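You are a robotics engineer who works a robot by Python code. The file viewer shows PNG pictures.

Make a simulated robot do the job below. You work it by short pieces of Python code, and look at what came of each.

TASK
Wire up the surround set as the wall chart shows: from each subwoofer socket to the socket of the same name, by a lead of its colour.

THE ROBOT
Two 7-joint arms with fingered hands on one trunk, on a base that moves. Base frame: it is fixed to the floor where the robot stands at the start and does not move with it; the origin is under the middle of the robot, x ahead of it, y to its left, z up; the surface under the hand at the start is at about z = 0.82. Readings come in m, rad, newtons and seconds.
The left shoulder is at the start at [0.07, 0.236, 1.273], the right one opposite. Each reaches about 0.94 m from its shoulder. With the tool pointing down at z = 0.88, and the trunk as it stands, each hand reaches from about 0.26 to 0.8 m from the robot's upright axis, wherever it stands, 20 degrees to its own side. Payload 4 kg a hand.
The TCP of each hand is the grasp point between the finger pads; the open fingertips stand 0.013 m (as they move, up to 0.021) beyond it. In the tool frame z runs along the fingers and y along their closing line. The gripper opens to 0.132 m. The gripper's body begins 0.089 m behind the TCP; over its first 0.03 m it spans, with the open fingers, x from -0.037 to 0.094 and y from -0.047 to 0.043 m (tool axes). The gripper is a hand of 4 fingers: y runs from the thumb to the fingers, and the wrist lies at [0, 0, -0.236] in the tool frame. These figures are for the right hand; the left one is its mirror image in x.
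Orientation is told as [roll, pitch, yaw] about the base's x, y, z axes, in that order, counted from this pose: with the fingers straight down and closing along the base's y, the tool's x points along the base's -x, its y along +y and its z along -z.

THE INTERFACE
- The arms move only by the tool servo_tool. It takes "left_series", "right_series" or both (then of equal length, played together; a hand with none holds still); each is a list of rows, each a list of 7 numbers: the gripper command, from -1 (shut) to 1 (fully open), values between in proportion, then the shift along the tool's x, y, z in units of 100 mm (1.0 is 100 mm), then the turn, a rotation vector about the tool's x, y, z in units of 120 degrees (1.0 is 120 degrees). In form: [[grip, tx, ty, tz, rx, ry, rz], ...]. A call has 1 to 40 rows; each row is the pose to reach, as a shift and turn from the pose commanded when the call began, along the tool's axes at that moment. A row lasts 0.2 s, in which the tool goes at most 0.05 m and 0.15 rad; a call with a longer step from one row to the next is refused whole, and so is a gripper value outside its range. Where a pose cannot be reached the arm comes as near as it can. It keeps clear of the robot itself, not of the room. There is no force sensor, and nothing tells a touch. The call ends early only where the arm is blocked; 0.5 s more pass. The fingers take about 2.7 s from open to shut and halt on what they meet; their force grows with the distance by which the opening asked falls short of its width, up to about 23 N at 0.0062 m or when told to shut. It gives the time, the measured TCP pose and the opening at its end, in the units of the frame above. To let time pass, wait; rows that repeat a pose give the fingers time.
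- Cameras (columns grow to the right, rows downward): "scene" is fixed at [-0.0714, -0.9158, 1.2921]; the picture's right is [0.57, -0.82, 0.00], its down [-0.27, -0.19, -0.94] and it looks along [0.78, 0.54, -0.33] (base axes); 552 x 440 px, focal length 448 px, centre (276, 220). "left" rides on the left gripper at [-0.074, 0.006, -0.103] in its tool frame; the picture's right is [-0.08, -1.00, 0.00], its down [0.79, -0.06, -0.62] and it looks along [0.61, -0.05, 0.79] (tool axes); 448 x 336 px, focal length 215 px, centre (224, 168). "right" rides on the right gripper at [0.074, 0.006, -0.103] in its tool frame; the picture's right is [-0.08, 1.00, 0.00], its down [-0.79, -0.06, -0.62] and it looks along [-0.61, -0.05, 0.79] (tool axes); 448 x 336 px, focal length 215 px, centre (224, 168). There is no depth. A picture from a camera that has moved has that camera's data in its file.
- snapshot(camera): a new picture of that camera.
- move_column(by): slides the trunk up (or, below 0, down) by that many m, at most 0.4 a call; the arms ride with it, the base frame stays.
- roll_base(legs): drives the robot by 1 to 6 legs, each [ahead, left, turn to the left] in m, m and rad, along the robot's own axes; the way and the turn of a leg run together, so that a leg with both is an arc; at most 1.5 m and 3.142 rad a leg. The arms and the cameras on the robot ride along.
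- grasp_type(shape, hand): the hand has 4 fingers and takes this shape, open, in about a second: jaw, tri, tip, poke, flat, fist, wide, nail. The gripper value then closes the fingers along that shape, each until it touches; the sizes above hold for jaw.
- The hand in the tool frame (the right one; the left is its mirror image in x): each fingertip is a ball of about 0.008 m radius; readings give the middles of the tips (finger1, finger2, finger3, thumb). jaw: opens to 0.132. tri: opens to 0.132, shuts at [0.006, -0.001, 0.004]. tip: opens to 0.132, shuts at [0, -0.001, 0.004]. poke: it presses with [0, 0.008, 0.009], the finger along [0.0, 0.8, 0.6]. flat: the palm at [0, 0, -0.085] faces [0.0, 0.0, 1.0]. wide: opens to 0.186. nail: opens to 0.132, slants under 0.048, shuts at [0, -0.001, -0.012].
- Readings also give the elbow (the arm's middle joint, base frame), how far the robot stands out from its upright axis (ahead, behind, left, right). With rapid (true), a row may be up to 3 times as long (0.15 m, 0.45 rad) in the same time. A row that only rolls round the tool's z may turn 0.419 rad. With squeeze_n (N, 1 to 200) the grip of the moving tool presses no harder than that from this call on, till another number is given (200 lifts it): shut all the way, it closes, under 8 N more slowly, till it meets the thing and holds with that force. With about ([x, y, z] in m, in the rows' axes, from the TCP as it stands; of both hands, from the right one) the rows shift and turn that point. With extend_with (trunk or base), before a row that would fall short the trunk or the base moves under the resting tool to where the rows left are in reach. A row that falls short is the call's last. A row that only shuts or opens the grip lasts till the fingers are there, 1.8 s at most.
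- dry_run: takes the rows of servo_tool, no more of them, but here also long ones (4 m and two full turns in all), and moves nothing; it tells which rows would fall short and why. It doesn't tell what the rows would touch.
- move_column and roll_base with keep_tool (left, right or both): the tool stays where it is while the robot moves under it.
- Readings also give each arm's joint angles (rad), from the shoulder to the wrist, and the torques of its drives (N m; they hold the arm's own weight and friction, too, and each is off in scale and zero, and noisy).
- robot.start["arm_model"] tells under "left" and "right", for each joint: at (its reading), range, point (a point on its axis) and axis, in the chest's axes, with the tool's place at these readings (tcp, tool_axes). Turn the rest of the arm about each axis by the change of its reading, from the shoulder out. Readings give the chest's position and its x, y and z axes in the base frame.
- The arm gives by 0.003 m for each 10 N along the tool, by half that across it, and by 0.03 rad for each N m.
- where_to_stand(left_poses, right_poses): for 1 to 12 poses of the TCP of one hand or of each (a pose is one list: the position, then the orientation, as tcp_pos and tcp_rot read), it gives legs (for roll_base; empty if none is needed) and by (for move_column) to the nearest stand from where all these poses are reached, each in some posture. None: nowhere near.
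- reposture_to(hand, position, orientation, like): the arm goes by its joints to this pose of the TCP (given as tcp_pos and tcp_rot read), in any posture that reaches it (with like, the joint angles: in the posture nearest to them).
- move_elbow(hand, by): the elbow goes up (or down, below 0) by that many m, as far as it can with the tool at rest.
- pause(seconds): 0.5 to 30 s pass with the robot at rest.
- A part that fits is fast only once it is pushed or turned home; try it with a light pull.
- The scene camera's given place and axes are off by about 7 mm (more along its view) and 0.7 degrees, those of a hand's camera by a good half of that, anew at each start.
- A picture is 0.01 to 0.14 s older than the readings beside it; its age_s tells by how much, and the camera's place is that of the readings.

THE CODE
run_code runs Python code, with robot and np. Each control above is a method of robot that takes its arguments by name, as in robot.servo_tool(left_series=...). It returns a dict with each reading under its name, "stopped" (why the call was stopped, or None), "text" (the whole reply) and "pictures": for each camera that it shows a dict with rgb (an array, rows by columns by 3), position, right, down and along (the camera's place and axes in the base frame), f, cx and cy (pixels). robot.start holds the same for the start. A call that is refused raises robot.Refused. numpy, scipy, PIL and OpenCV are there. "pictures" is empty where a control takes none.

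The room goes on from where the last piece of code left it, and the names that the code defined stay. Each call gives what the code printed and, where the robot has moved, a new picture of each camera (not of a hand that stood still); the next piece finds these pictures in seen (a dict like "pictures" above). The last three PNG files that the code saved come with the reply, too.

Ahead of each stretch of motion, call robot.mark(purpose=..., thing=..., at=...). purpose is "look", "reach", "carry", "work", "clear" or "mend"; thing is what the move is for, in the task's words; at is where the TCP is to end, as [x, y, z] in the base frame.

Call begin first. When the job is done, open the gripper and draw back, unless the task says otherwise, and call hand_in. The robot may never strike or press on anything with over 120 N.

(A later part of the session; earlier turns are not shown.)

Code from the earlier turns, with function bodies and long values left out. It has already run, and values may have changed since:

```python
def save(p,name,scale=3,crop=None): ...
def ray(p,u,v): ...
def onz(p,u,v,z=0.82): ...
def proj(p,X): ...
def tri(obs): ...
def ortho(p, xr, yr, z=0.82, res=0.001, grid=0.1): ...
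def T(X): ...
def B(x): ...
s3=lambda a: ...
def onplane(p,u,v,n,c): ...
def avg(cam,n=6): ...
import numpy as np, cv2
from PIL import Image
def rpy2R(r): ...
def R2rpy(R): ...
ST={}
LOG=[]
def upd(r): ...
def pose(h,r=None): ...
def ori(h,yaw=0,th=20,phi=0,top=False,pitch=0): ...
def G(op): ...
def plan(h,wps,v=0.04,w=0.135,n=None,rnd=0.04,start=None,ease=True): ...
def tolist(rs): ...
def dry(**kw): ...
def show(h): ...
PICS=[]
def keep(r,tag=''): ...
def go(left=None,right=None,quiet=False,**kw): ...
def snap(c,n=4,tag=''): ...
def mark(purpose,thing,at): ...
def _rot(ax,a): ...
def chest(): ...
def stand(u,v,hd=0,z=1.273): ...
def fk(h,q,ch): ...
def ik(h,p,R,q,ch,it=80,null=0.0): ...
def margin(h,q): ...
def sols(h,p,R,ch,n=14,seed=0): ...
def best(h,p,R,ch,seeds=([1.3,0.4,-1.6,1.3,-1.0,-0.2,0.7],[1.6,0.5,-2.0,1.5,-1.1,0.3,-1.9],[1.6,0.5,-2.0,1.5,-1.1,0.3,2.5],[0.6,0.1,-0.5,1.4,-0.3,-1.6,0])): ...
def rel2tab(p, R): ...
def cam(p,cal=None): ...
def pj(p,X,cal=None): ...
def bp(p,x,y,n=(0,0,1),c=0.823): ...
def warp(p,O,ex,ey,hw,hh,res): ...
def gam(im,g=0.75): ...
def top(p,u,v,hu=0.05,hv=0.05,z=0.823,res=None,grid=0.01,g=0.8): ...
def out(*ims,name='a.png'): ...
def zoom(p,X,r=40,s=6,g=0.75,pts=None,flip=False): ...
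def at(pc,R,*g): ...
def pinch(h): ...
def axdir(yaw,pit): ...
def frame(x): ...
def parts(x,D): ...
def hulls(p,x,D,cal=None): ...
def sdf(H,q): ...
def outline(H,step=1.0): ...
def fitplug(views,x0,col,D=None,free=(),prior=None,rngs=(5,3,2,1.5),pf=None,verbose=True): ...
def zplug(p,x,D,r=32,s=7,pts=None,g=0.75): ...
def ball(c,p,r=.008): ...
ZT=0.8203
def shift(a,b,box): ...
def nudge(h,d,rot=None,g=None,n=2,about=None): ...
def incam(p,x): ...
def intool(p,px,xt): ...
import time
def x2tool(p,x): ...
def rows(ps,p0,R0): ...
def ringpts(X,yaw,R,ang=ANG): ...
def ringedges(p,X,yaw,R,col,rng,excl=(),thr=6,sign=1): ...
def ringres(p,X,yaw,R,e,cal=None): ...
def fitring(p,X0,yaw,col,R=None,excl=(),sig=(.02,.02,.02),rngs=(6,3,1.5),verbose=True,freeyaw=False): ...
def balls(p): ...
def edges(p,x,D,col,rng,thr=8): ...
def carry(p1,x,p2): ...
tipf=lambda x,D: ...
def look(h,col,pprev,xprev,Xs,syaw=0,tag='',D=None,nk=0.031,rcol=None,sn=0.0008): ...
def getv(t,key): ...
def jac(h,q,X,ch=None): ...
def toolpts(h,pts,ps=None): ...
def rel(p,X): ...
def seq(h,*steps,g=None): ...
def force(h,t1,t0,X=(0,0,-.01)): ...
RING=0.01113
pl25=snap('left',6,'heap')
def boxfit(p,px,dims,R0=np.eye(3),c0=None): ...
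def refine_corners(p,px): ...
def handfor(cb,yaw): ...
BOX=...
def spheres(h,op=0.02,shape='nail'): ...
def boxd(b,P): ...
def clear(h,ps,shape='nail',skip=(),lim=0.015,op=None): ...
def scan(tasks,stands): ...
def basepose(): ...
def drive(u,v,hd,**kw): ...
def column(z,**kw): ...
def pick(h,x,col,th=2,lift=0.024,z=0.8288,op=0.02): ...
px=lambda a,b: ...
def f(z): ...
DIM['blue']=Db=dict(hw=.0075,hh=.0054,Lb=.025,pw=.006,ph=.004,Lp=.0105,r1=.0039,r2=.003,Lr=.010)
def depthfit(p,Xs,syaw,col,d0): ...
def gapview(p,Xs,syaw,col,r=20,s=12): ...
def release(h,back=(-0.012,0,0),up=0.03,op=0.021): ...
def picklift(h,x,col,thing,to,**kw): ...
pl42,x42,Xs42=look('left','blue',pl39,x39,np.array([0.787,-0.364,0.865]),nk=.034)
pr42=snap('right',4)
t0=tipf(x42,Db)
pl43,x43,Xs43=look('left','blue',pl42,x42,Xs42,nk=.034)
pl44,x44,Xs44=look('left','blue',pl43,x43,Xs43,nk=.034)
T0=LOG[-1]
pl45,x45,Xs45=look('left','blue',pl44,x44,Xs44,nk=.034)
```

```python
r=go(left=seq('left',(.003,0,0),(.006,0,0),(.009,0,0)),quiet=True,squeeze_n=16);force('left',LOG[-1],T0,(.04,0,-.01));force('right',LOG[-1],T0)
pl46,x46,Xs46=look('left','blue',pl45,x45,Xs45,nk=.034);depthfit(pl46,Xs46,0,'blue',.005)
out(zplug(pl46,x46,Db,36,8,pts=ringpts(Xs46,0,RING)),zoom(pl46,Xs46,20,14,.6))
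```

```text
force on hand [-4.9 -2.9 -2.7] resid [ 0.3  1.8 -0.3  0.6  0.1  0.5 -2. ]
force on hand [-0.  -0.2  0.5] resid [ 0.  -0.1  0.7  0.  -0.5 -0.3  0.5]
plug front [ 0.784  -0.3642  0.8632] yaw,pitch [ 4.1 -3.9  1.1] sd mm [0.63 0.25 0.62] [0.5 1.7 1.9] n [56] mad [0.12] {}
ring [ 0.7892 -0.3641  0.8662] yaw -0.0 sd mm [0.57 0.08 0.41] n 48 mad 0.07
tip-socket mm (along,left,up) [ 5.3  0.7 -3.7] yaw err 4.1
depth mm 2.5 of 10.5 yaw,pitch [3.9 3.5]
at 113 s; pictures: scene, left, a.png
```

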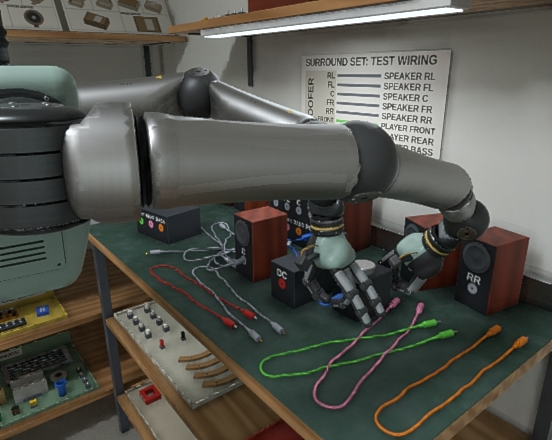

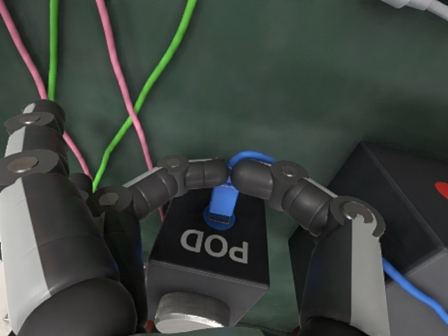

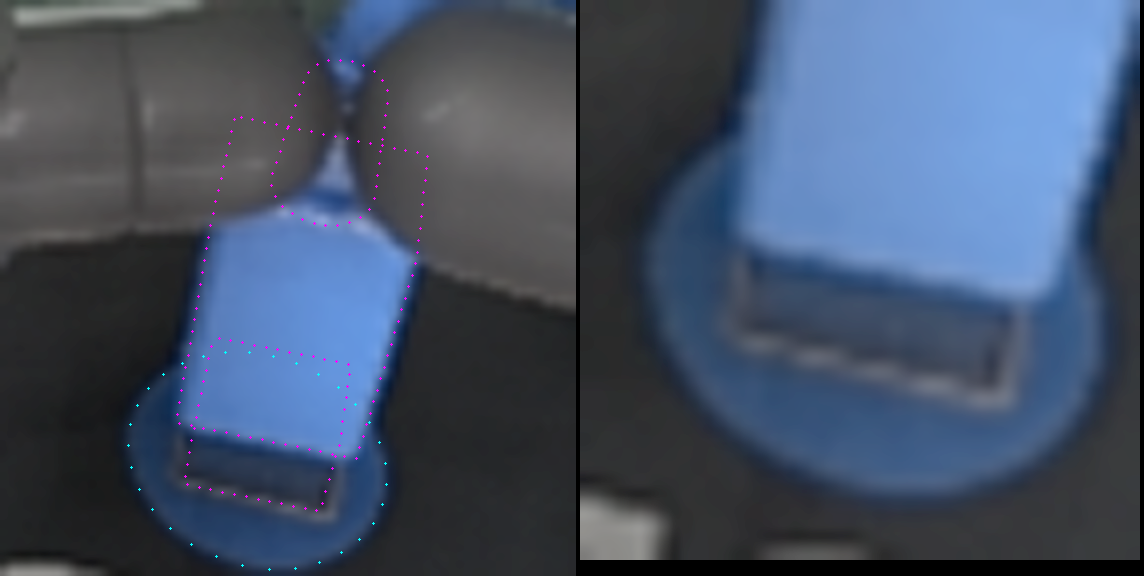

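```python
pr46=snap('right',4);p,R=pose('right');print(ST['right_fingertips'])
for q in (pr42,pr46):
    I=q['rgb'].astype(float).mean(2);col=I[150:190,225:255]
out(zoom(pr42,(240,160),60,5,.5),zoom(pr46,(240,160),60,5,.5,[(0.888,-0.398,0.904),(0.888,-0.33,0.904),(0.893,-0.398,0.904),(0.888,-0.398,0.8203)]))
print(bp(pr42,239.5,172.5,c=0.904),bp(pr46,239.5,177,c=0.904))
```

```text
[[0.0229, -0.0022, 0.0022], [0.0004, 0.0077, 0.0058], [-0.0223, -0.0022, 0.0017], [0.0009, -0.005, 0.0019]]
[ 0.8856 -0.3999  0.904 ] [ 0.8868 -0.4006  0.904 ]
at 113 s; pictures: a.png
```

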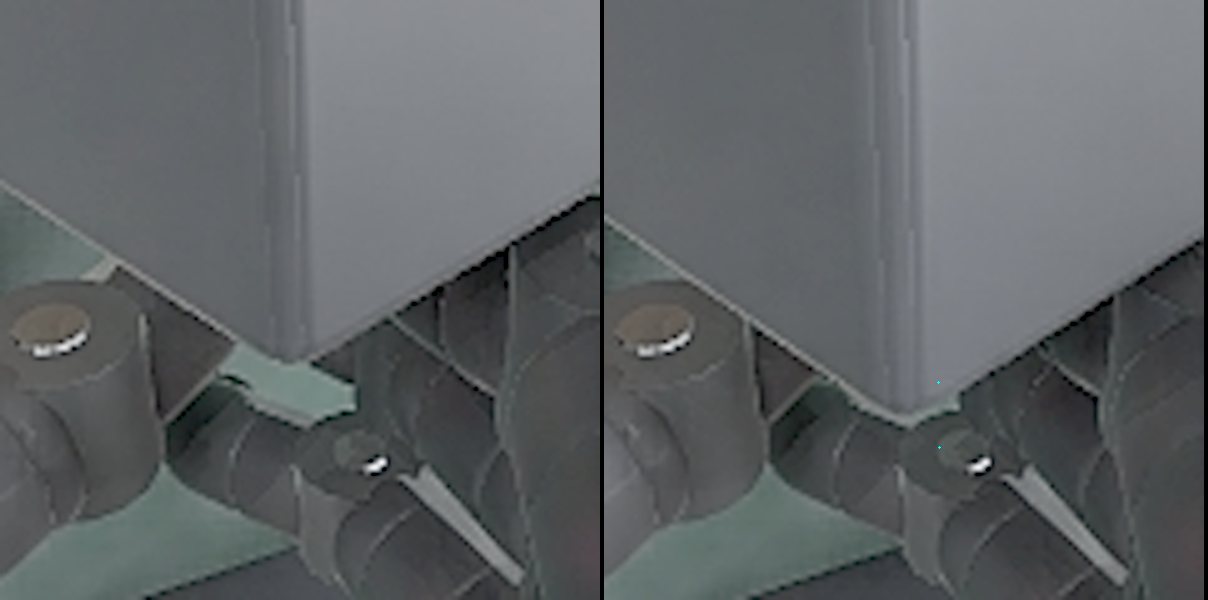

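```python
r=go(left=seq('left',(0,.0012,0),(.001,.002,0),(.004,.002,0),(.007,.002,0)),right=seq('right',(-.002,0,0),(-.004,0,0)),quiet=True);force('left',LOG[-1],T0,(.04,0,-.01));force('right',LOG[-1],T0)
pl47,x47,Xs47=look('left','blue',pl46,x46,Xs46,nk=.034);depthfit(pl47,Xs47,0,'blue',.007)
out(zplug(pl47,x47,Db,36,8,pts=ringpts(Xs47,0,RING)),gapview(pl47,Xs47,0,'blue'))
```

```text
force on hand [-13.8  -3.4  -1.2] resid [ 0.9  0.4 -0.9  1.1  0.3  0.  -0.6]
force on hand [ 8.5 -1.5 -0.1] resid [-0.8 -0.6 -0.9 -1.4  0.5  0.7 -1.3]
plug front [ 0.7878 -0.3628  0.8609] yaw,pitch [ 4.5 -3.6 -0.1] sd mm [0.63 0.26 0.65] [0.5 1.8 2.2] n [57] mad [0.13] {}
ring [ 0.7909 -0.3629  0.8651] yaw -0.0 sd mm [0.63 0.08 0.45] n 48 mad 0.11
tip-socket mm (along,left,up) [ 7.3  0.9 -4.9] yaw err 4.5
depth mm 15.5 of 10.5 yaw,pitch [2.2 1.6]
at 114 s; pictures: scene, left, a.png
```

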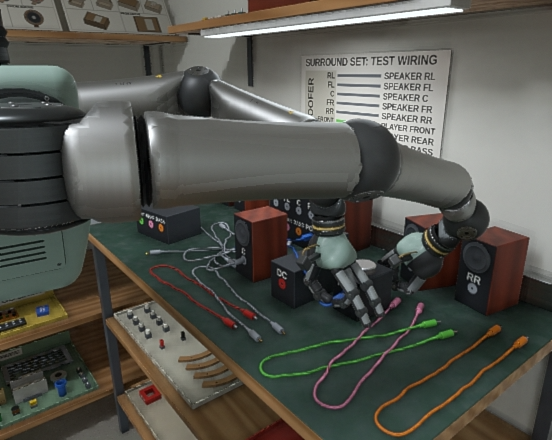

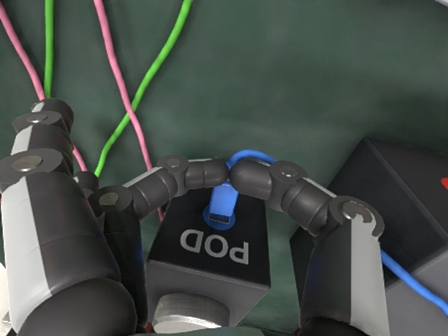

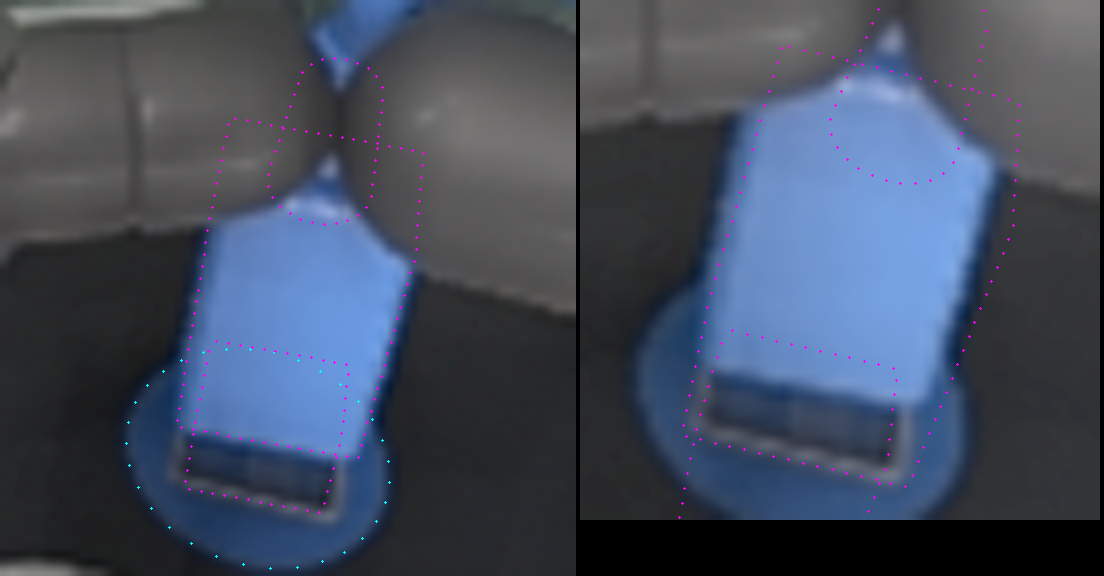

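```python
ps=nudge('left',(-0.003,0,0),rot=(2,4,-4),n=3,about=Xs47)
r=go(left=ps,quiet=True,squeeze_n=12);force('left',LOG[-1],T0,(.04,0,-.01));force('right',LOG[-1],T0)
pl48,x48,Xs48=look('left','blue',pl47,x47,Xs47,nk=.034)
out(gapview(pl48,Xs48,0,'blue',26,11))
```

```text
force on hand [-5.9 -5.7 -4.2] resid [ 1.2  0.9 -1.6 -0.5  0.1  1.3 -3.1]
force on hand [ 6.5 -0.9  0.3] resid [-0.   0.1  0.9  0.1 -0.4 -0.3 -1.5]
plug front [ 0.7878 -0.3621  0.8637] yaw,pitch [ 1.7 -6.8  2.2] sd mm [0.59 0.24 0.65] [0.5 1.7 1.9] n [59] mad [0.12] {}
ring [ 0.7913 -0.3627  0.8668] yaw -0.0 sd mm [0.57 0.07 0.47] n 49 mad 0.13
tip-socket mm (along,left,up) [ 6.9  0.9 -4.3] yaw err 1.7
at 115 s; pictures: scene, left, a.png
```

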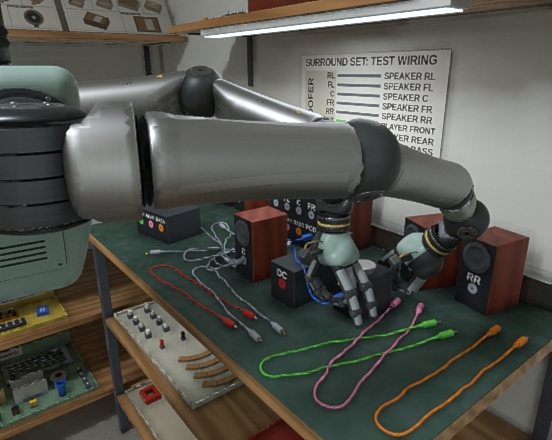

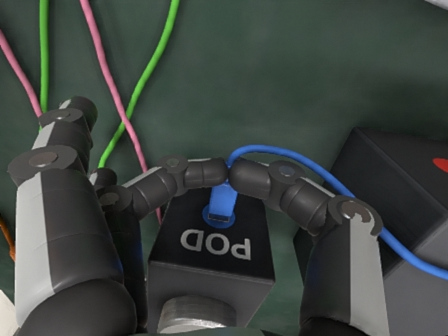

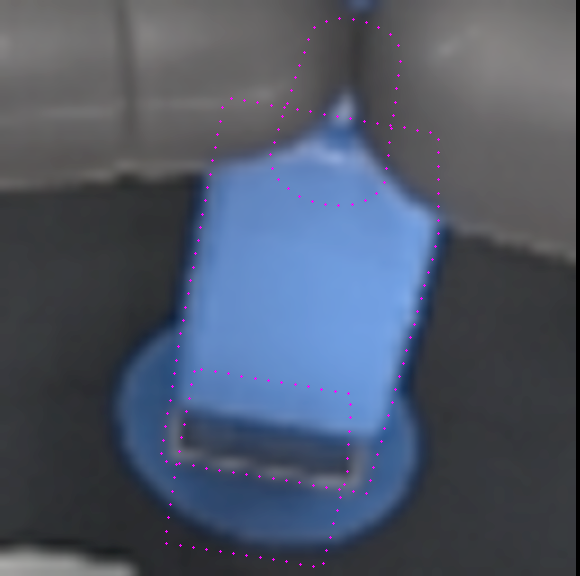

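```python
r=go(left=seq('left',(.002,-.0005,-.0005),(.005,-.0007,-.0007),(.008,-.0007,-.0007)),quiet=True);force('left',LOG[-1],T0,(.04,0,-.01));force('right',LOG[-1],T0)
pl49,x49,Xs49=look('left','blue',pl48,x48,Xs48,nk=.034)
out(gapview(pl49,Xs49,0,'blue',26,11))
```

```text
force on hand [-11.5  -5.1  -1.9] resid [ 1.1  0.6 -1.9 -1.6  0.1  1.8 -3.2]
force on hand [ 9.  -0.5 -0.5] resid [-0.7 -1.  -0.2 -1.7 -0.1  0.5 -1.9]
plug front [ 0.7932 -0.3624  0.8631] yaw,pitch [ 2.3 -7.2  1.7] sd mm [0.65 0.5  0.92] [0.7 2.1 4.8] n [51] mad [0.15] {}
ring [ 0.7918 -0.3628  0.8672] yaw -0.0 sd mm [0.55 0.08 0.48] n 39 mad 0.20
tip-socket mm (along,left,up) [11.7  0.9 -5.4] yaw err 2.3
at 116 s; pictures: scene, left, a.png
```

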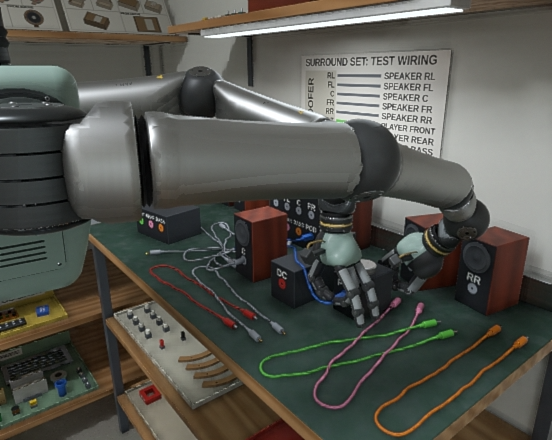

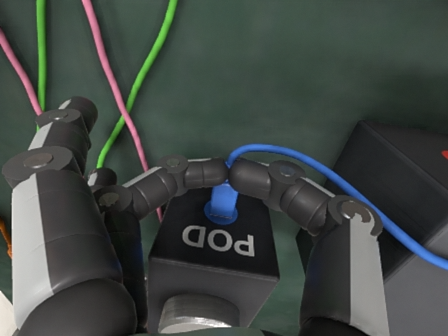

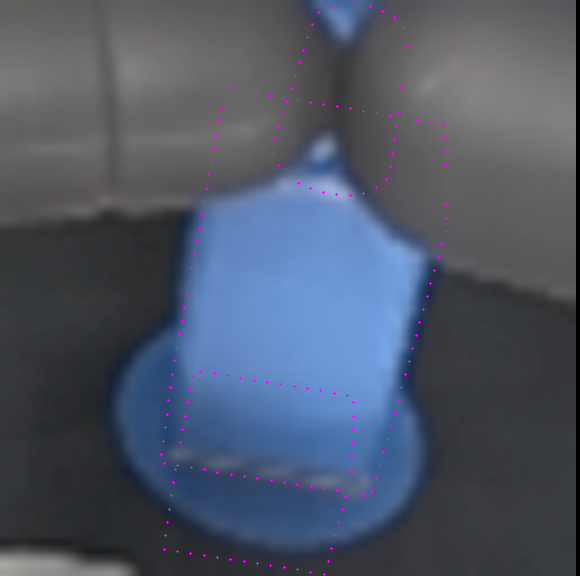

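```python
r=go(left=seq('left',(.003,0,0),(.0065,0,0)),quiet=True);F=force('left',LOG[-1],T0,(.04,0,-.01));force('right',LOG[-1],T0)
pl50,x50,Xs50=look('left','blue',pl49,x49,Xs49,nk=.034)
out(gapview(pl50,Xs50,0,'blue',26,11))
```

```text
force on hand [-21.1  -3.7  -0.3] resid [ 1.2  1.2 -1.6  0.1  0.5  1.1 -1.6]
force on hand [14.6 -0.7 -0.1] resid [-1.4 -1.1 -1.  -2.6  0.6  1.1 -3.4]
plug front [ 0.7952 -0.3632  0.8616] yaw,pitch [ 2.9 -8.6  2. ] sd mm [0.66 0.52 0.93] [0.8 2.1 4.8] n [51] mad [0.3] {}
ring [ 0.7928 -0.3639  0.8666] yaw -0.0 sd mm [0.5  0.07 0.44] n 38 mad 0.12
tip-socket mm (along,left,up) [12.8  1.3 -6.6] yaw err 2.9
at 117 s; pictures: scene, a.png
```

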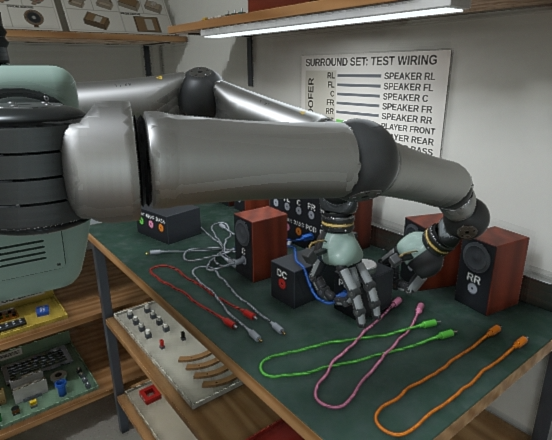

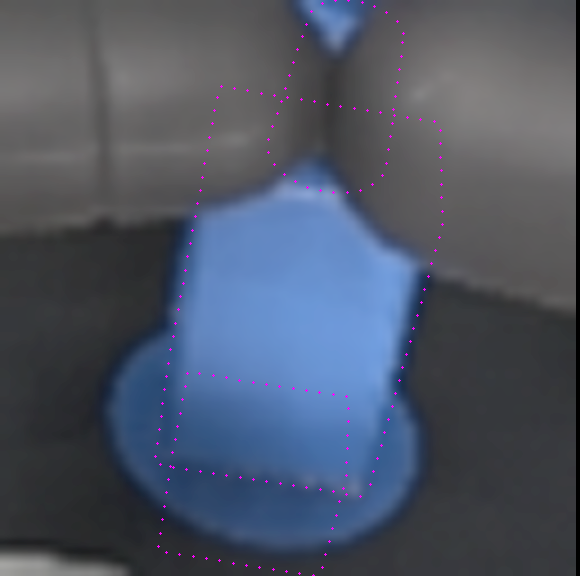

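```python
r=go(left=seq('left',(-.005,0,0),(-.009,0,0),(-.0115,0,0)),right=seq('right',(.002,0,0),(.005,0,0),(.007,0,0)),quiet=True);F=force('left',LOG[-1],T0,(.04,0,-.01));force('right',LOG[-1],T0)
pl51,x51,Xs51=look('left','blue',pl50,x50,Xs50,nk=.034)
out(gapview(pl51,Xs51,0,'blue',26,11))
```

```text
force on hand [ 1.7 -5.9 -3.4] resid [ 1.3  0.5 -1.7 -0.2  0.1  1.  -2.8]
force on hand [0.4 0.  0.2] resid [ 0.  -0.3  0.1 -0.3 -0.2 -0.  -0. ]
plug front [ 0.7947 -0.3629  0.8644] yaw,pitch [ 3.1 -2.2  5.9] sd mm [0.75 0.4  1.45] [0.6 2.9 4.5] n [61] mad [0.31] {}
ring [ 0.7928 -0.3646  0.8649] yaw -0.0 sd mm [0.57 0.06 0.53] n 28 mad 0.06
tip-socket mm (along,left,up) [12.5  2.2 -1. ] yaw err 3.1
at 119 s; pictures: scene, right, a.png
```

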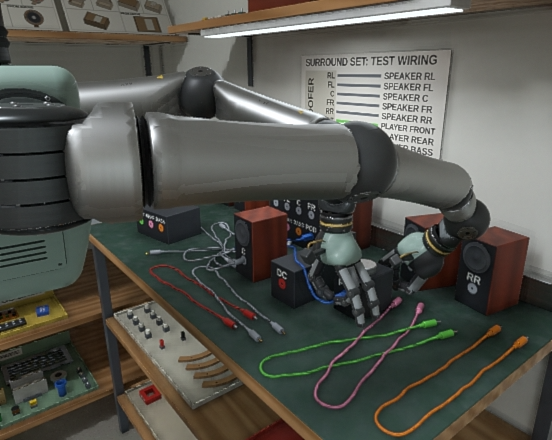

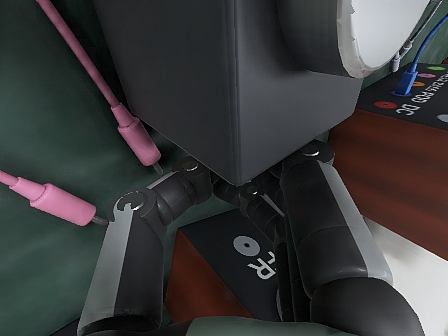

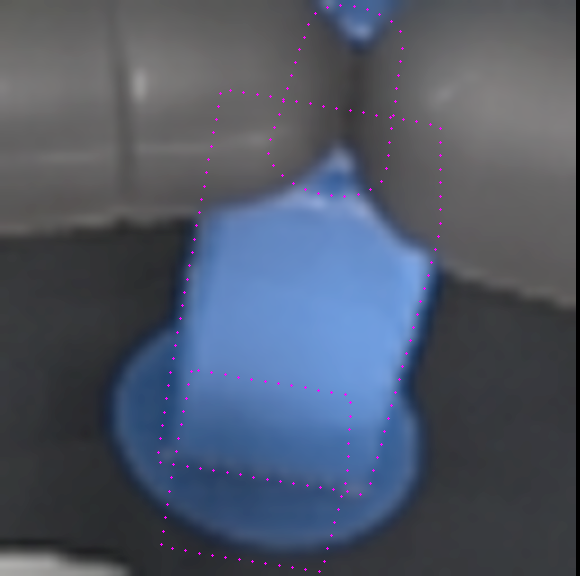

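```python
BOX.update(POD=(0.845,-0.364,0.097,0.068,0.084,0),knob=(0.845,-0.364,0.05,0.05,0.102,0))
pL=seq('left',(.001,-.001,0),g=G(0.021))
p,R=pose('left')
q=plan('left',[(p+[-0.015,0,0.06],ori('left',0,2,3)),((0.70,-0.25,1.03),ori('left',0,3,3)),((0.70,0.0,1.07),ori('left',0,3,0)),((0.71,0.08,1.07),ori('left',0,3,0))],start=pL[-1][:2],rnd=0.05)
pL+=[(a,b,G(0.021) if i<3 else G(0.06)) for i,(a,b,g) in enumerate(q)]
p,R=pose('right')
pR=[(p,R,-1.0)]*2+plan('right',[(p+[0.006,-0.01,0.03],R),((0.90,-0.47,0.96),ori('right',0,3,-25)),((0.86,-0.52,0.98),ori('right',5,3,-8))],v=0.025)
clear('left',pL,lim=.01);clear('right',pR,'jaw',lim=.01);t=dry(left=pL,right=pR);print(t[:200])
if 'every row' in t:
    mark('clear','blue lead at the volume pod',pL[-1][0])
    r=go(left=pL,right=pR);time.sleep(.6);pl52=snap('left',8,'heap');ps52=snap('scene',8);pr52=snap('right',4,'colour plugs')
    out(top(pl52,0.79,0.10,0.2,0.27,z=0.824,res=0.0004,grid=0.05))
```

```text
left 17 rows; near: 
right 13 rows; near: POD-finger -3mm@4
every row is in reach
left fingertips at the last pose, as now bent (base frame): [[0.658, -0.197, 1.065], [0.7, -0.135, 1.08], [0.702, -0.21, 1.067], [0.704, -0.119, 1.082]]
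right fingertips at the l
t 123.4 rows 17 err mm [-1.5  2.3  2.3] deg [-0.17 -0.27 -0.06]
left tcp [0.7085 0.0823 1.0723] z [ 0.057 -0.003 -0.998] y [-0.001 -1.     0.003] open 0.0594 q [ 2.64  0.95 -2.36  2.07 -1.4   0.5   1.05] elbow [0.47 0.28 1.39]
t 123.4 rows 17 err mm [ 1.6 -0.4  2.7] deg [0.   0.11 0.33]
right tcp [ 0.8616 -0.5204  0.9827] z [ 0.037  0.143 -0.989] y [-0.092  0.986  0.139] open 0.0001 q [ 2.01  0.46 -2.24  1.15 -1.17  0.65  0.52] elbow [ 0.55 -0.61  1.33]
at 123 s; pictures: scene, right, left, a.png
```

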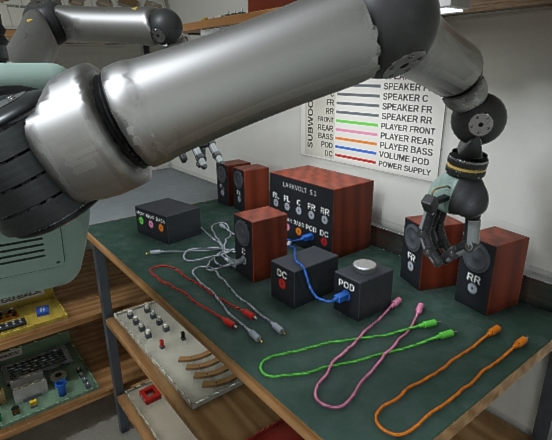

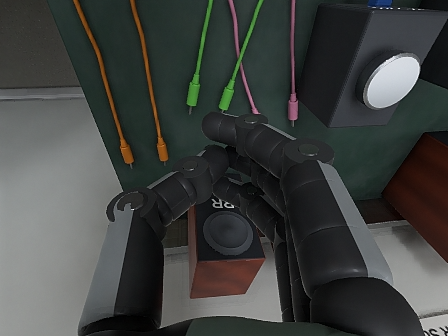

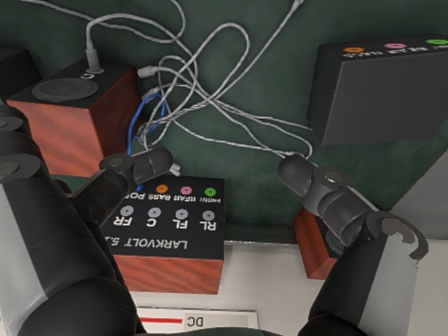

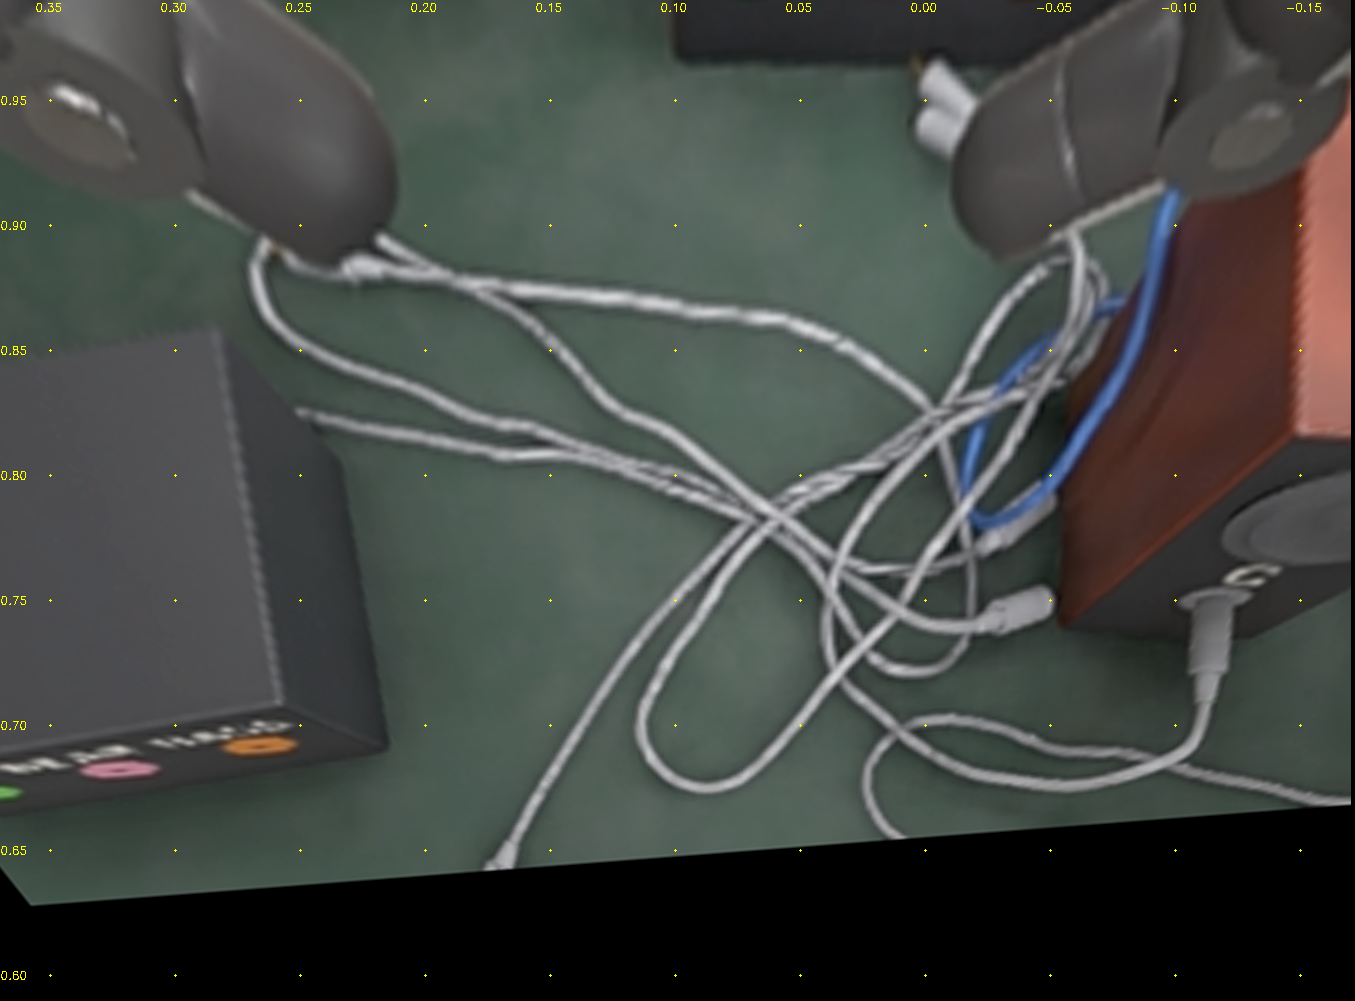

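```python
def big(p,box,s,g=1.0):
    im=p['rgb'][box[1]:box[3],box[0]:box[2]].astype(np.float32);im=cv2.resize(im,None,fx=s,fy=s,interpolation=cv2.INTER_LANCZOS4)
    lo,hi=np.percentile(im,1),np.percentile(im,99.7);return (255*np.clip((im-lo)/(hi-lo),0,1)**g).astype(np.uint8)[::-1,::-1]
out(big(pl52,(120,15,270,165),7,1.1),big(pl25,(95,0,260,110),5,1.2))
```

```text
at 123 s; pictures: a.png
```

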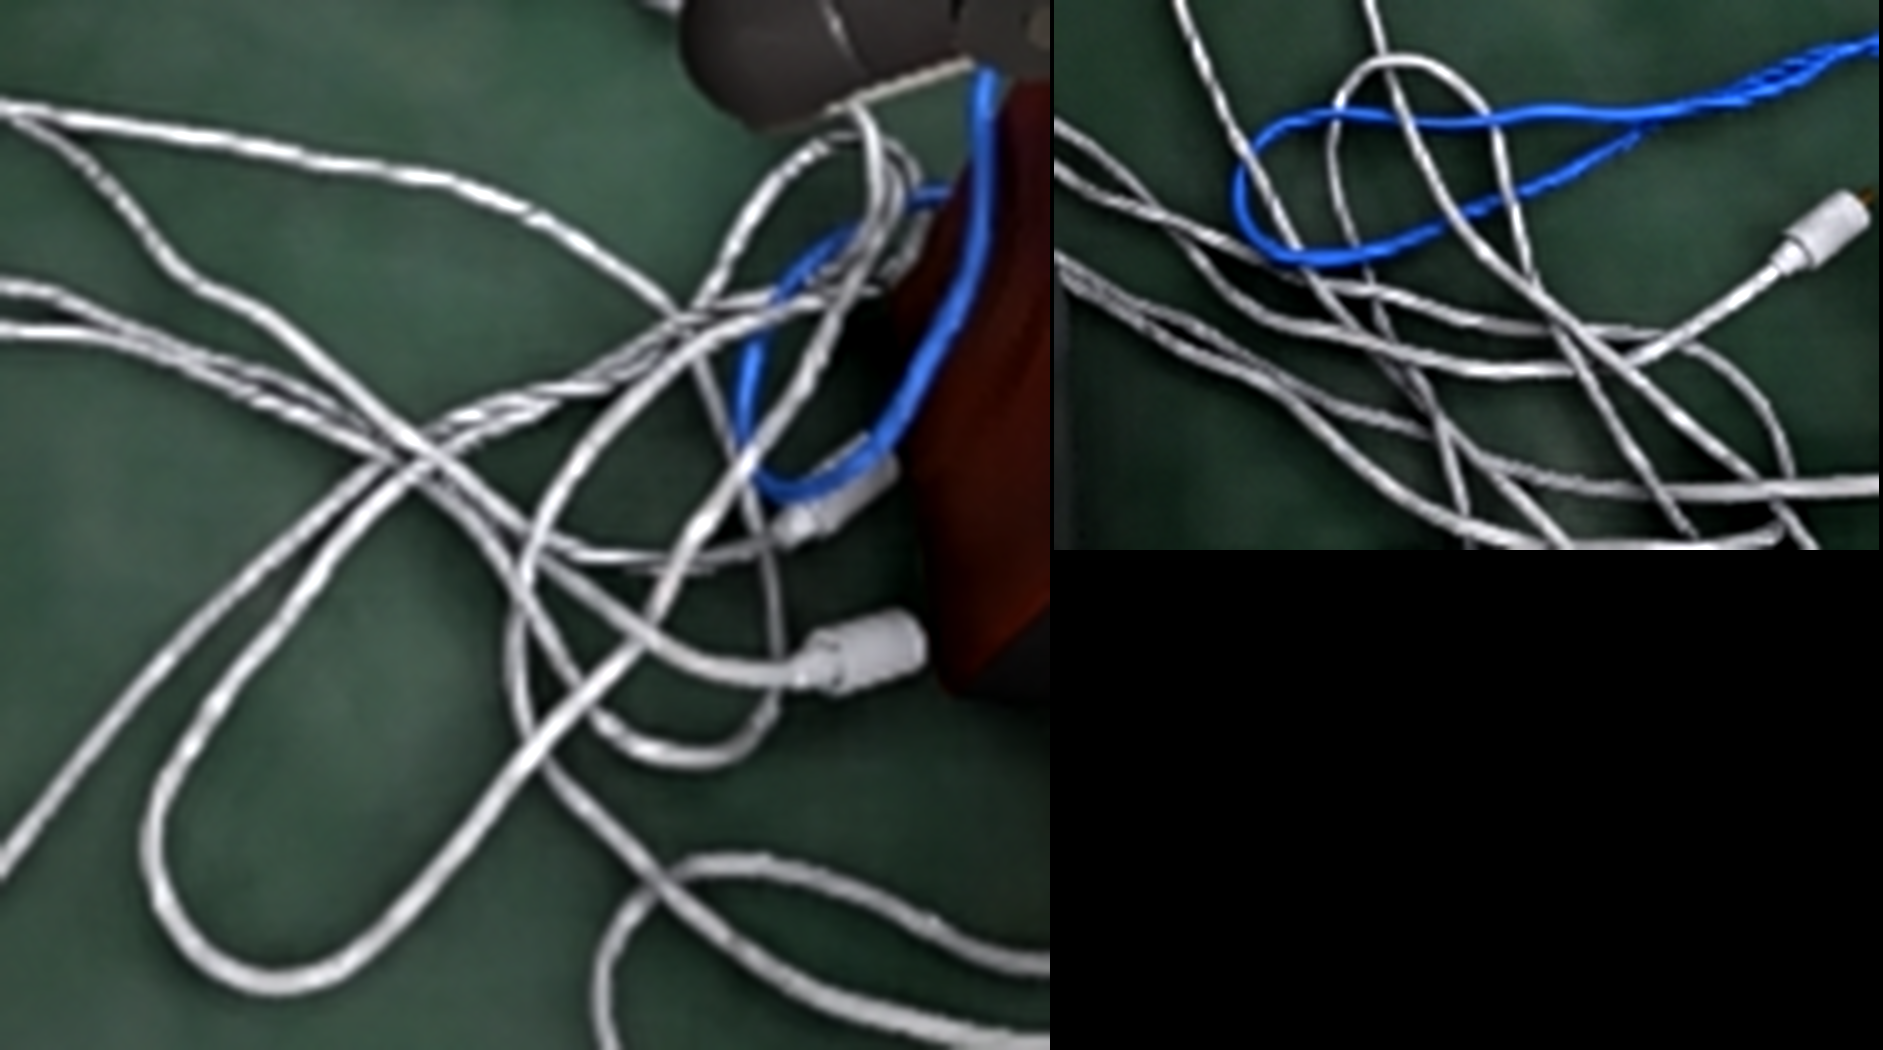

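```python
BOX['player']=(0.735,0.295,0.118,0.145,0.075,10)
ps=plan('left',[at((0.84,0.05,1.0),ori('left',-10,3),G(0.04)),at((0.915,0.012,0.935),ori('left',-22,3),G(0.03))])
clear('left',ps);t=dry(left=ps);print(t[:60])
mark('reach','grey lead, plugs at the subwoofer',(0.92,0.0,0.82))
r=go(left=ps);time.sleep(.6);pl53=snap('left',8,'g3 plugs')
out(top(pl53,0.885,-0.01,0.10,0.11,z=0.826,res=0.00025,grid=0.02,g=1.0))
```

```text
left 9 rows; near: C-spare -7mm@6
every row is in reach
left fingertips at the last pose, as n
t 125.7 rows 9 err mm [ 0.4  0.9 14.4] deg [-6.12  2.86 -1.19]
left tcp [0.915  0.0104 0.9372] z [-0.003 -0.127 -0.992] y [-0.391 -0.913  0.118] open 0.026 q [ 1.93  0.49 -2.25  1.11 -1.15  0.6   0.35] elbow [0.63 0.13 1.31]
at 126 s; pictures: scene, left, a.png
```

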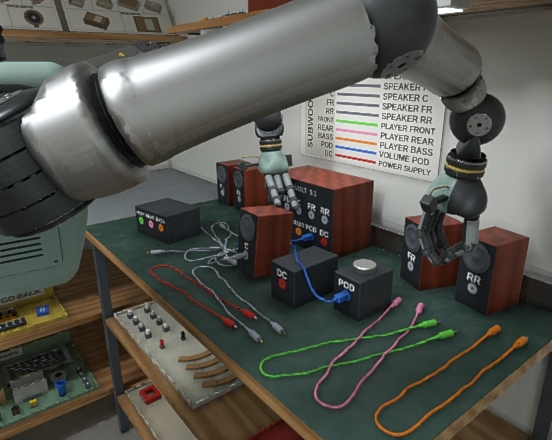

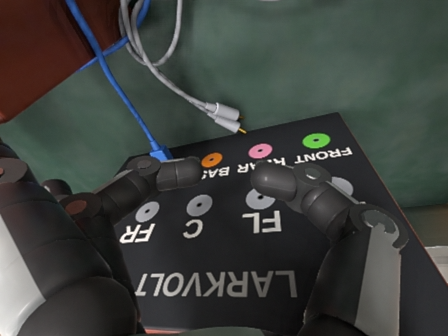

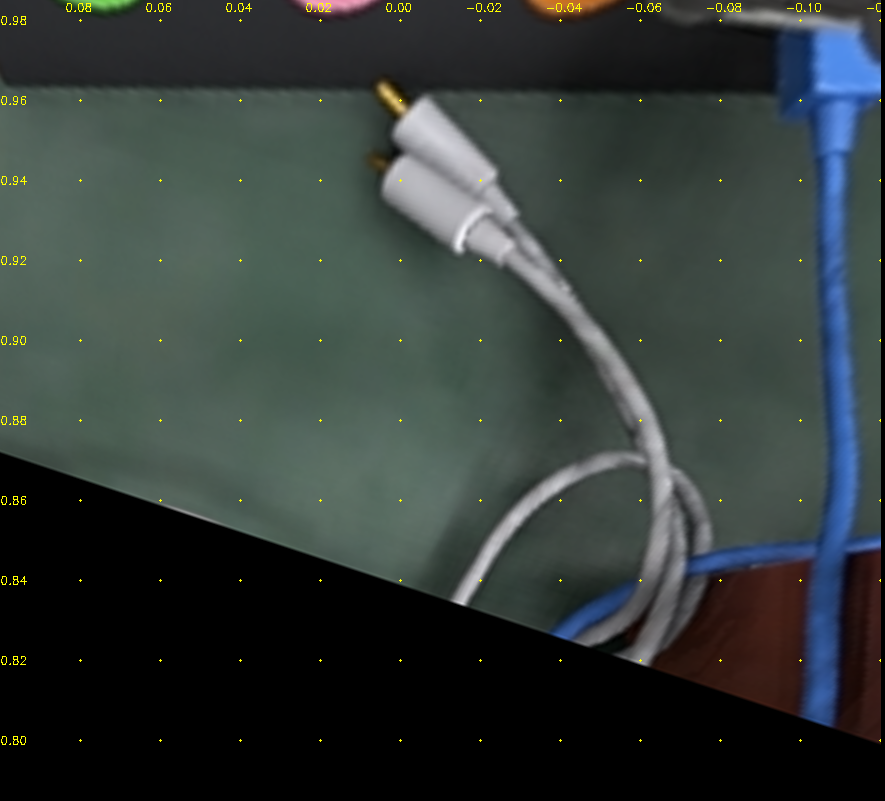

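```python
print(ST['left_joint torques'])
mark('mend','speaker C, finger off its top',(0.915,0.02,0.975))
r=go(left=seq('left',(0,0,.012),(0,0.002,.026),(0,0.006,.04),(0,0.008,.05)))
gate=r'''
def clear(h,ps,shape=None,skip=(),lim=0.012,op=None):
    res={};shape=shape or ST[h+'_shape'];o=ST[h+'_opening']
    for i,x in enumerate(ps):
        p,R=x[:2];g=x[2] if len(x)>2 else -1;want=(g+1)*.066;o=want if want>o else max(want,o-0.009)
        P,r,nm=spheres(h,op if op is not None else o,shape);Pw=p+P@R.T
        ds={k:boxd(b,Pw)-r for k,b in BOX.items() if k not in skip};ds['bench']=Pw[:,2]-ZT-r
        ds['shelf']=np.hypot(np.maximum(0.85-Pw[:,0],0),np.maximum(1.36-Pw[:,2],0))-r
        for k,d in ds.items():
            for j in np.where(d<lim)[0]:
                if nm[j]=='housing' and k in('sub',): continue
                if (k,nm[j]) not in res or d[j]<res[k,nm[j]][0]: res[k,nm[j]]=(d[j],i)
    print(h,len(ps),'rows; near:',', '.join('%s-%s %.0fmm@%d'%(k[0],k[1],v[0]*1e3,v[1]) for k,v in sorted(res.items(),key=lambda x:x[1][0])))
    return all(v[0]>(-0.0035 if k[0]=='bench' else 0.002) or k[1]=='housing' for k,v in res.items())
def safe(skip=(),kw={},**d):
    "check room and reach, and only then move"
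    ok=all([clear(h,ps,skip=skip) for h,ps in d.items()]);t=dry(**d)
    if not t.startswith('every row'): print(t[:330]);ok=False
    if not ok: raise SystemExit('NOT MOVED')
    return go(**d,**kw)
'''
open('lib6.py','a').write(gate);exec(gate.replace("raise SystemExit","raise RuntimeError"))
time.sleep(.8);ps54=snap('scene',8);pl54=snap('left',6)
cor=np.array([[.787+sx*.0485,-.096+sy*.038,ZT+z] for z in(0,.15) for sx,sy in((-1,-1),(-1,1),(1,1),(1,-1))])
out(zoom(ps52,(0.79,-0.1,0.89),45,6,.7,cor),zoom(ps54,(0.79,-0.1,0.89),45,6,.7,cor))
```

```text
[5.42, -7.12, 0.6, 0.01, 0.92, -2.09, 0.58]
t 127.1 rows 4 err mm [ -1.2  -7.2 -16.2] deg [ 6.25 -2.7   1.24]
left tcp [0.9139 0.0112 0.971 ] z [ 0.046 -0.017 -0.999] y [-0.374 -0.928 -0.001] open 0.0292 q [ 2.01  0.48 -2.24  1.2  -1.23  0.5   0.42] elbow [0.63 0.13 1.33]
at 127 s; pictures: scene, left, a.png
```

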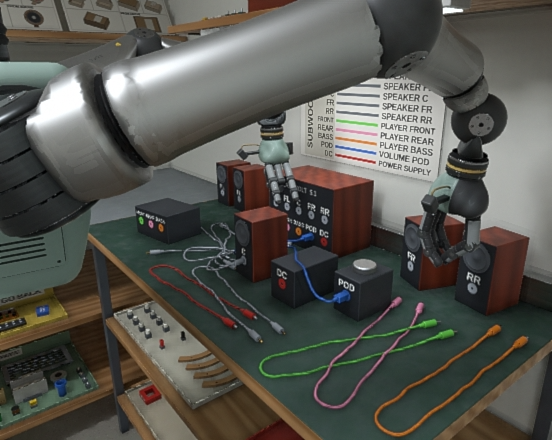

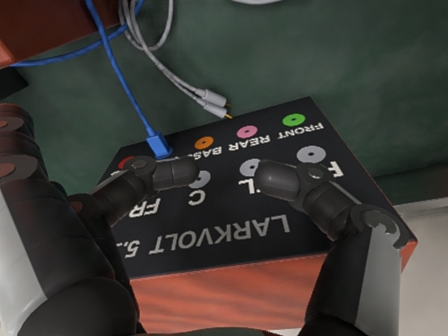

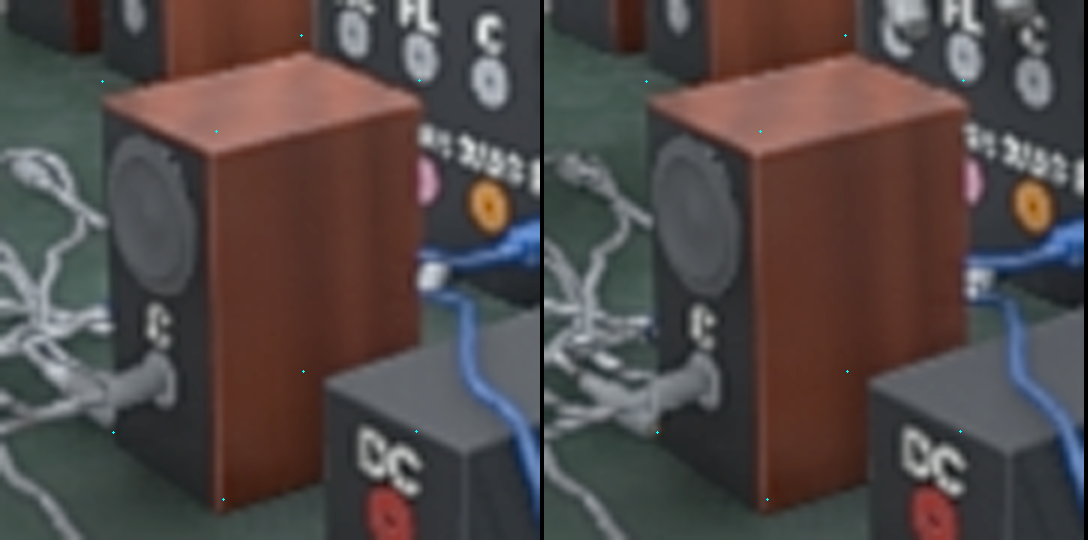

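```python
mark('reach','grey lead, by its bend',(0.675,0.09,0.82))
pL=plan('left',[at((0.86,0.06,1.02),ori('left',-35,2),G(0.02)),at((0.72,0.09,1.0),ori('left',-75,2),G(0.02)),at((0.68,0.09,0.93),ori('left',-90,2),G(0.02))])
pR=plan('right',[((0.76,-0.55,1.05),ori('right',0,12,-10)),((0.69,-0.57,1.05),ori('right',-6,18,-15))],v=0.03)
r=safe(left=pL,right=pR)
r=drive(0.222,0.14,0,keep_tool='left');show('left');show('right')
time.sleep(.4);pl55=snap('left',6,'g3 loop')
out(top(pl55,0.70,0.06,0.09,0.11,z=0.823,res=0.0003,grid=0.02,g=1.0))
```

```text
left 11 rows; near: 
right 9 rows; near: 
t 130.6 rows 11 err mm [-1.   3.2 -0.4] deg [ 0.11 -0.17  0.29]
left tcp [0.6765 0.0928 0.9174] z [ 0.003 -0.033 -0.999] y [-1.    -0.005 -0.003] open 0.0202 q [ 2.28  1.12 -2.37  2.18 -1.26  0.17 -0.5 ] elbow [0.49 0.31 1.3 ]
t 130.6 rows 11 err mm [ 0.5  0.9 -1. ] deg [-0.46  0.09 -0.13]
right tcp [ 0.6905 -0.5691  1.049 ] z [ 0.332  0.204 -0.921] y [0.104 0.962 0.251] open 0.0001 q [ 2.36  1.25 -2.07  2.1  -1.27  0.26  0.93] elbow [ 0.34 -0.77  1.29]
base [0.221 0.14  0.327] None t 138.1
left tcp [0.6767 0.0968 0.9169] z [ 0.003 -0.033 -0.999] y [-1.    -0.005 -0.003] open 0.0202 q [ 1.96  0.06 -1.96  1.78 -1.1   0.3   0.15] elbow [0.62 0.37 1.33]
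right tcp [ 0.7241 -0.1713  1.0491] z [ 0.308  0.238 -0.921] y [0.001 0.968 0.251] open 0.0001 q [ 2.36  1.25 -2.07  2.11 -1.27  0.26  0.94] elbow [ 0.4  -0.41  1.3 ]
at 138 s; pictures: scene, right, left, a.png
```

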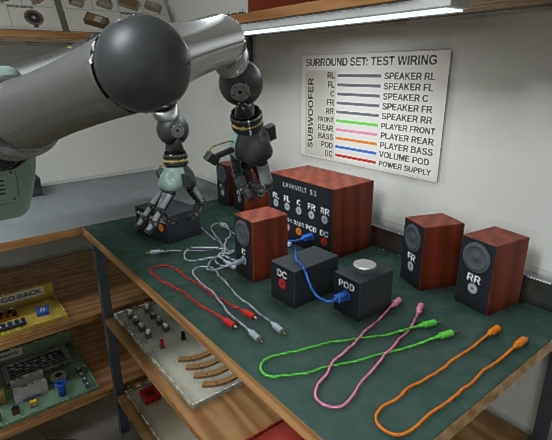

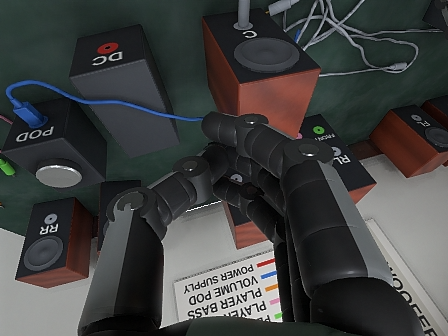

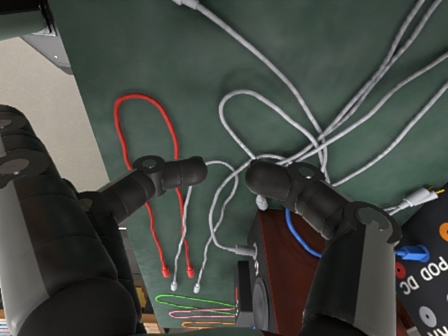

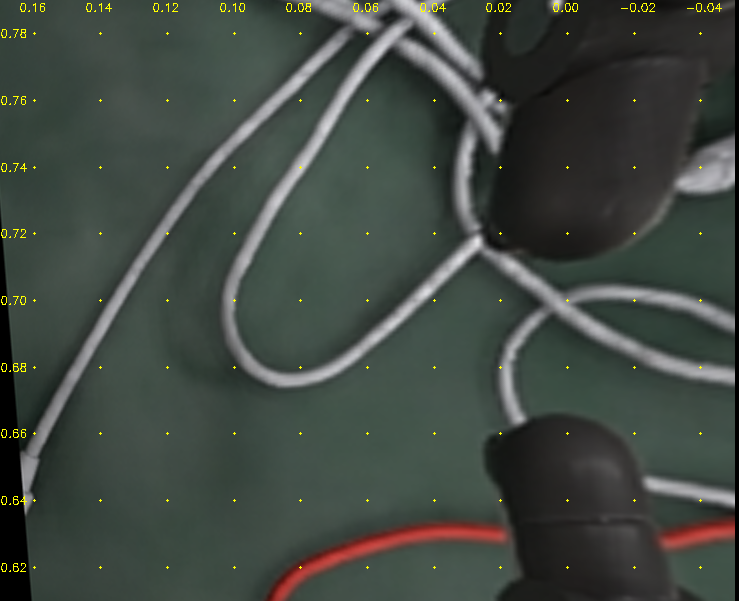

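```python
import time
pS=snap('scene',6,'s');pL=snap('left',4);pR=snap('right',4)
Image.fromarray(cv2.resize(gam(pS['rgb'],.85),None,fx=2.4,fy=2.4,interpolation=cv2.INTER_CUBIC)).save('s.png')
out(cv2.resize(gam(pL['rgb'],.8),None,fx=2,fy=2,interpolation=cv2.INTER_CUBIC)[::-1,::-1],cv2.resize(gam(pR['rgb'],.8),None,fx=2,fy=2,interpolation=cv2.INTER_CUBIC)[::-1,::-1],name='b.png')
print([(p['id'],p['cam'],p['tag'],p['t']) for p in PICS[-40:]])
```

```text
[(47, 'scene', '', 59.9), (48, 'left', 'over P2', 70.2), (49, 'left', 'closed', 72.2), (50, 'left', 'P2 lifted', 73.3), (51, 'left', '', 76.8), (52, 'left', '', 78.1), (53, 'left', '', 79.2), (54, 'left', '', 80.2), (55, 'left', '', 81.6), (56, 'left', '', 82.3), (57, 'left', '', 83.2), (58, 'left', 'POD done', 87.3), (59, 'left', 'over P1', 93.6), (60, 'left', 'closed', 95.8), (61, 'left', 'lifted', 97.5), (62, 'right', '', 97.5), (63, 'right', '', 100.8), (64, 'left', '', 108.6), (65, 'right', '', 108.6), (66, 'scene', '', 108.6), (67, 'left', '', 110.0), (68, 'left', '', 111.0), (69, 'left', '', 112.1), (70, 'left', '', 113.0), (71, 'right', '', 113.0), (72, 'left', '', 114.3), (73, 'left', '', 115.4), (74, 'left', '', 116.3), (75, 'left', '', 117.0), (76, 'left', '', 118.8), (77, 'left', 'heap', 123.4), (78, 'scene', '', 123.4), (79, 'right', 'colour plugs', 123.4), (80, 'left', 'g3 plugs', 125.7), (81, 'scene', '', 127.1), (82, 'left', '', 127.1), (83, 'left', 'g3 loop', 138.1), (84, 'scene', 's', 138.1), (85, 'left', '', 138.1), (86, 'right', '', 138.1)]
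at 138 s; pictures: s.png, b.png
```

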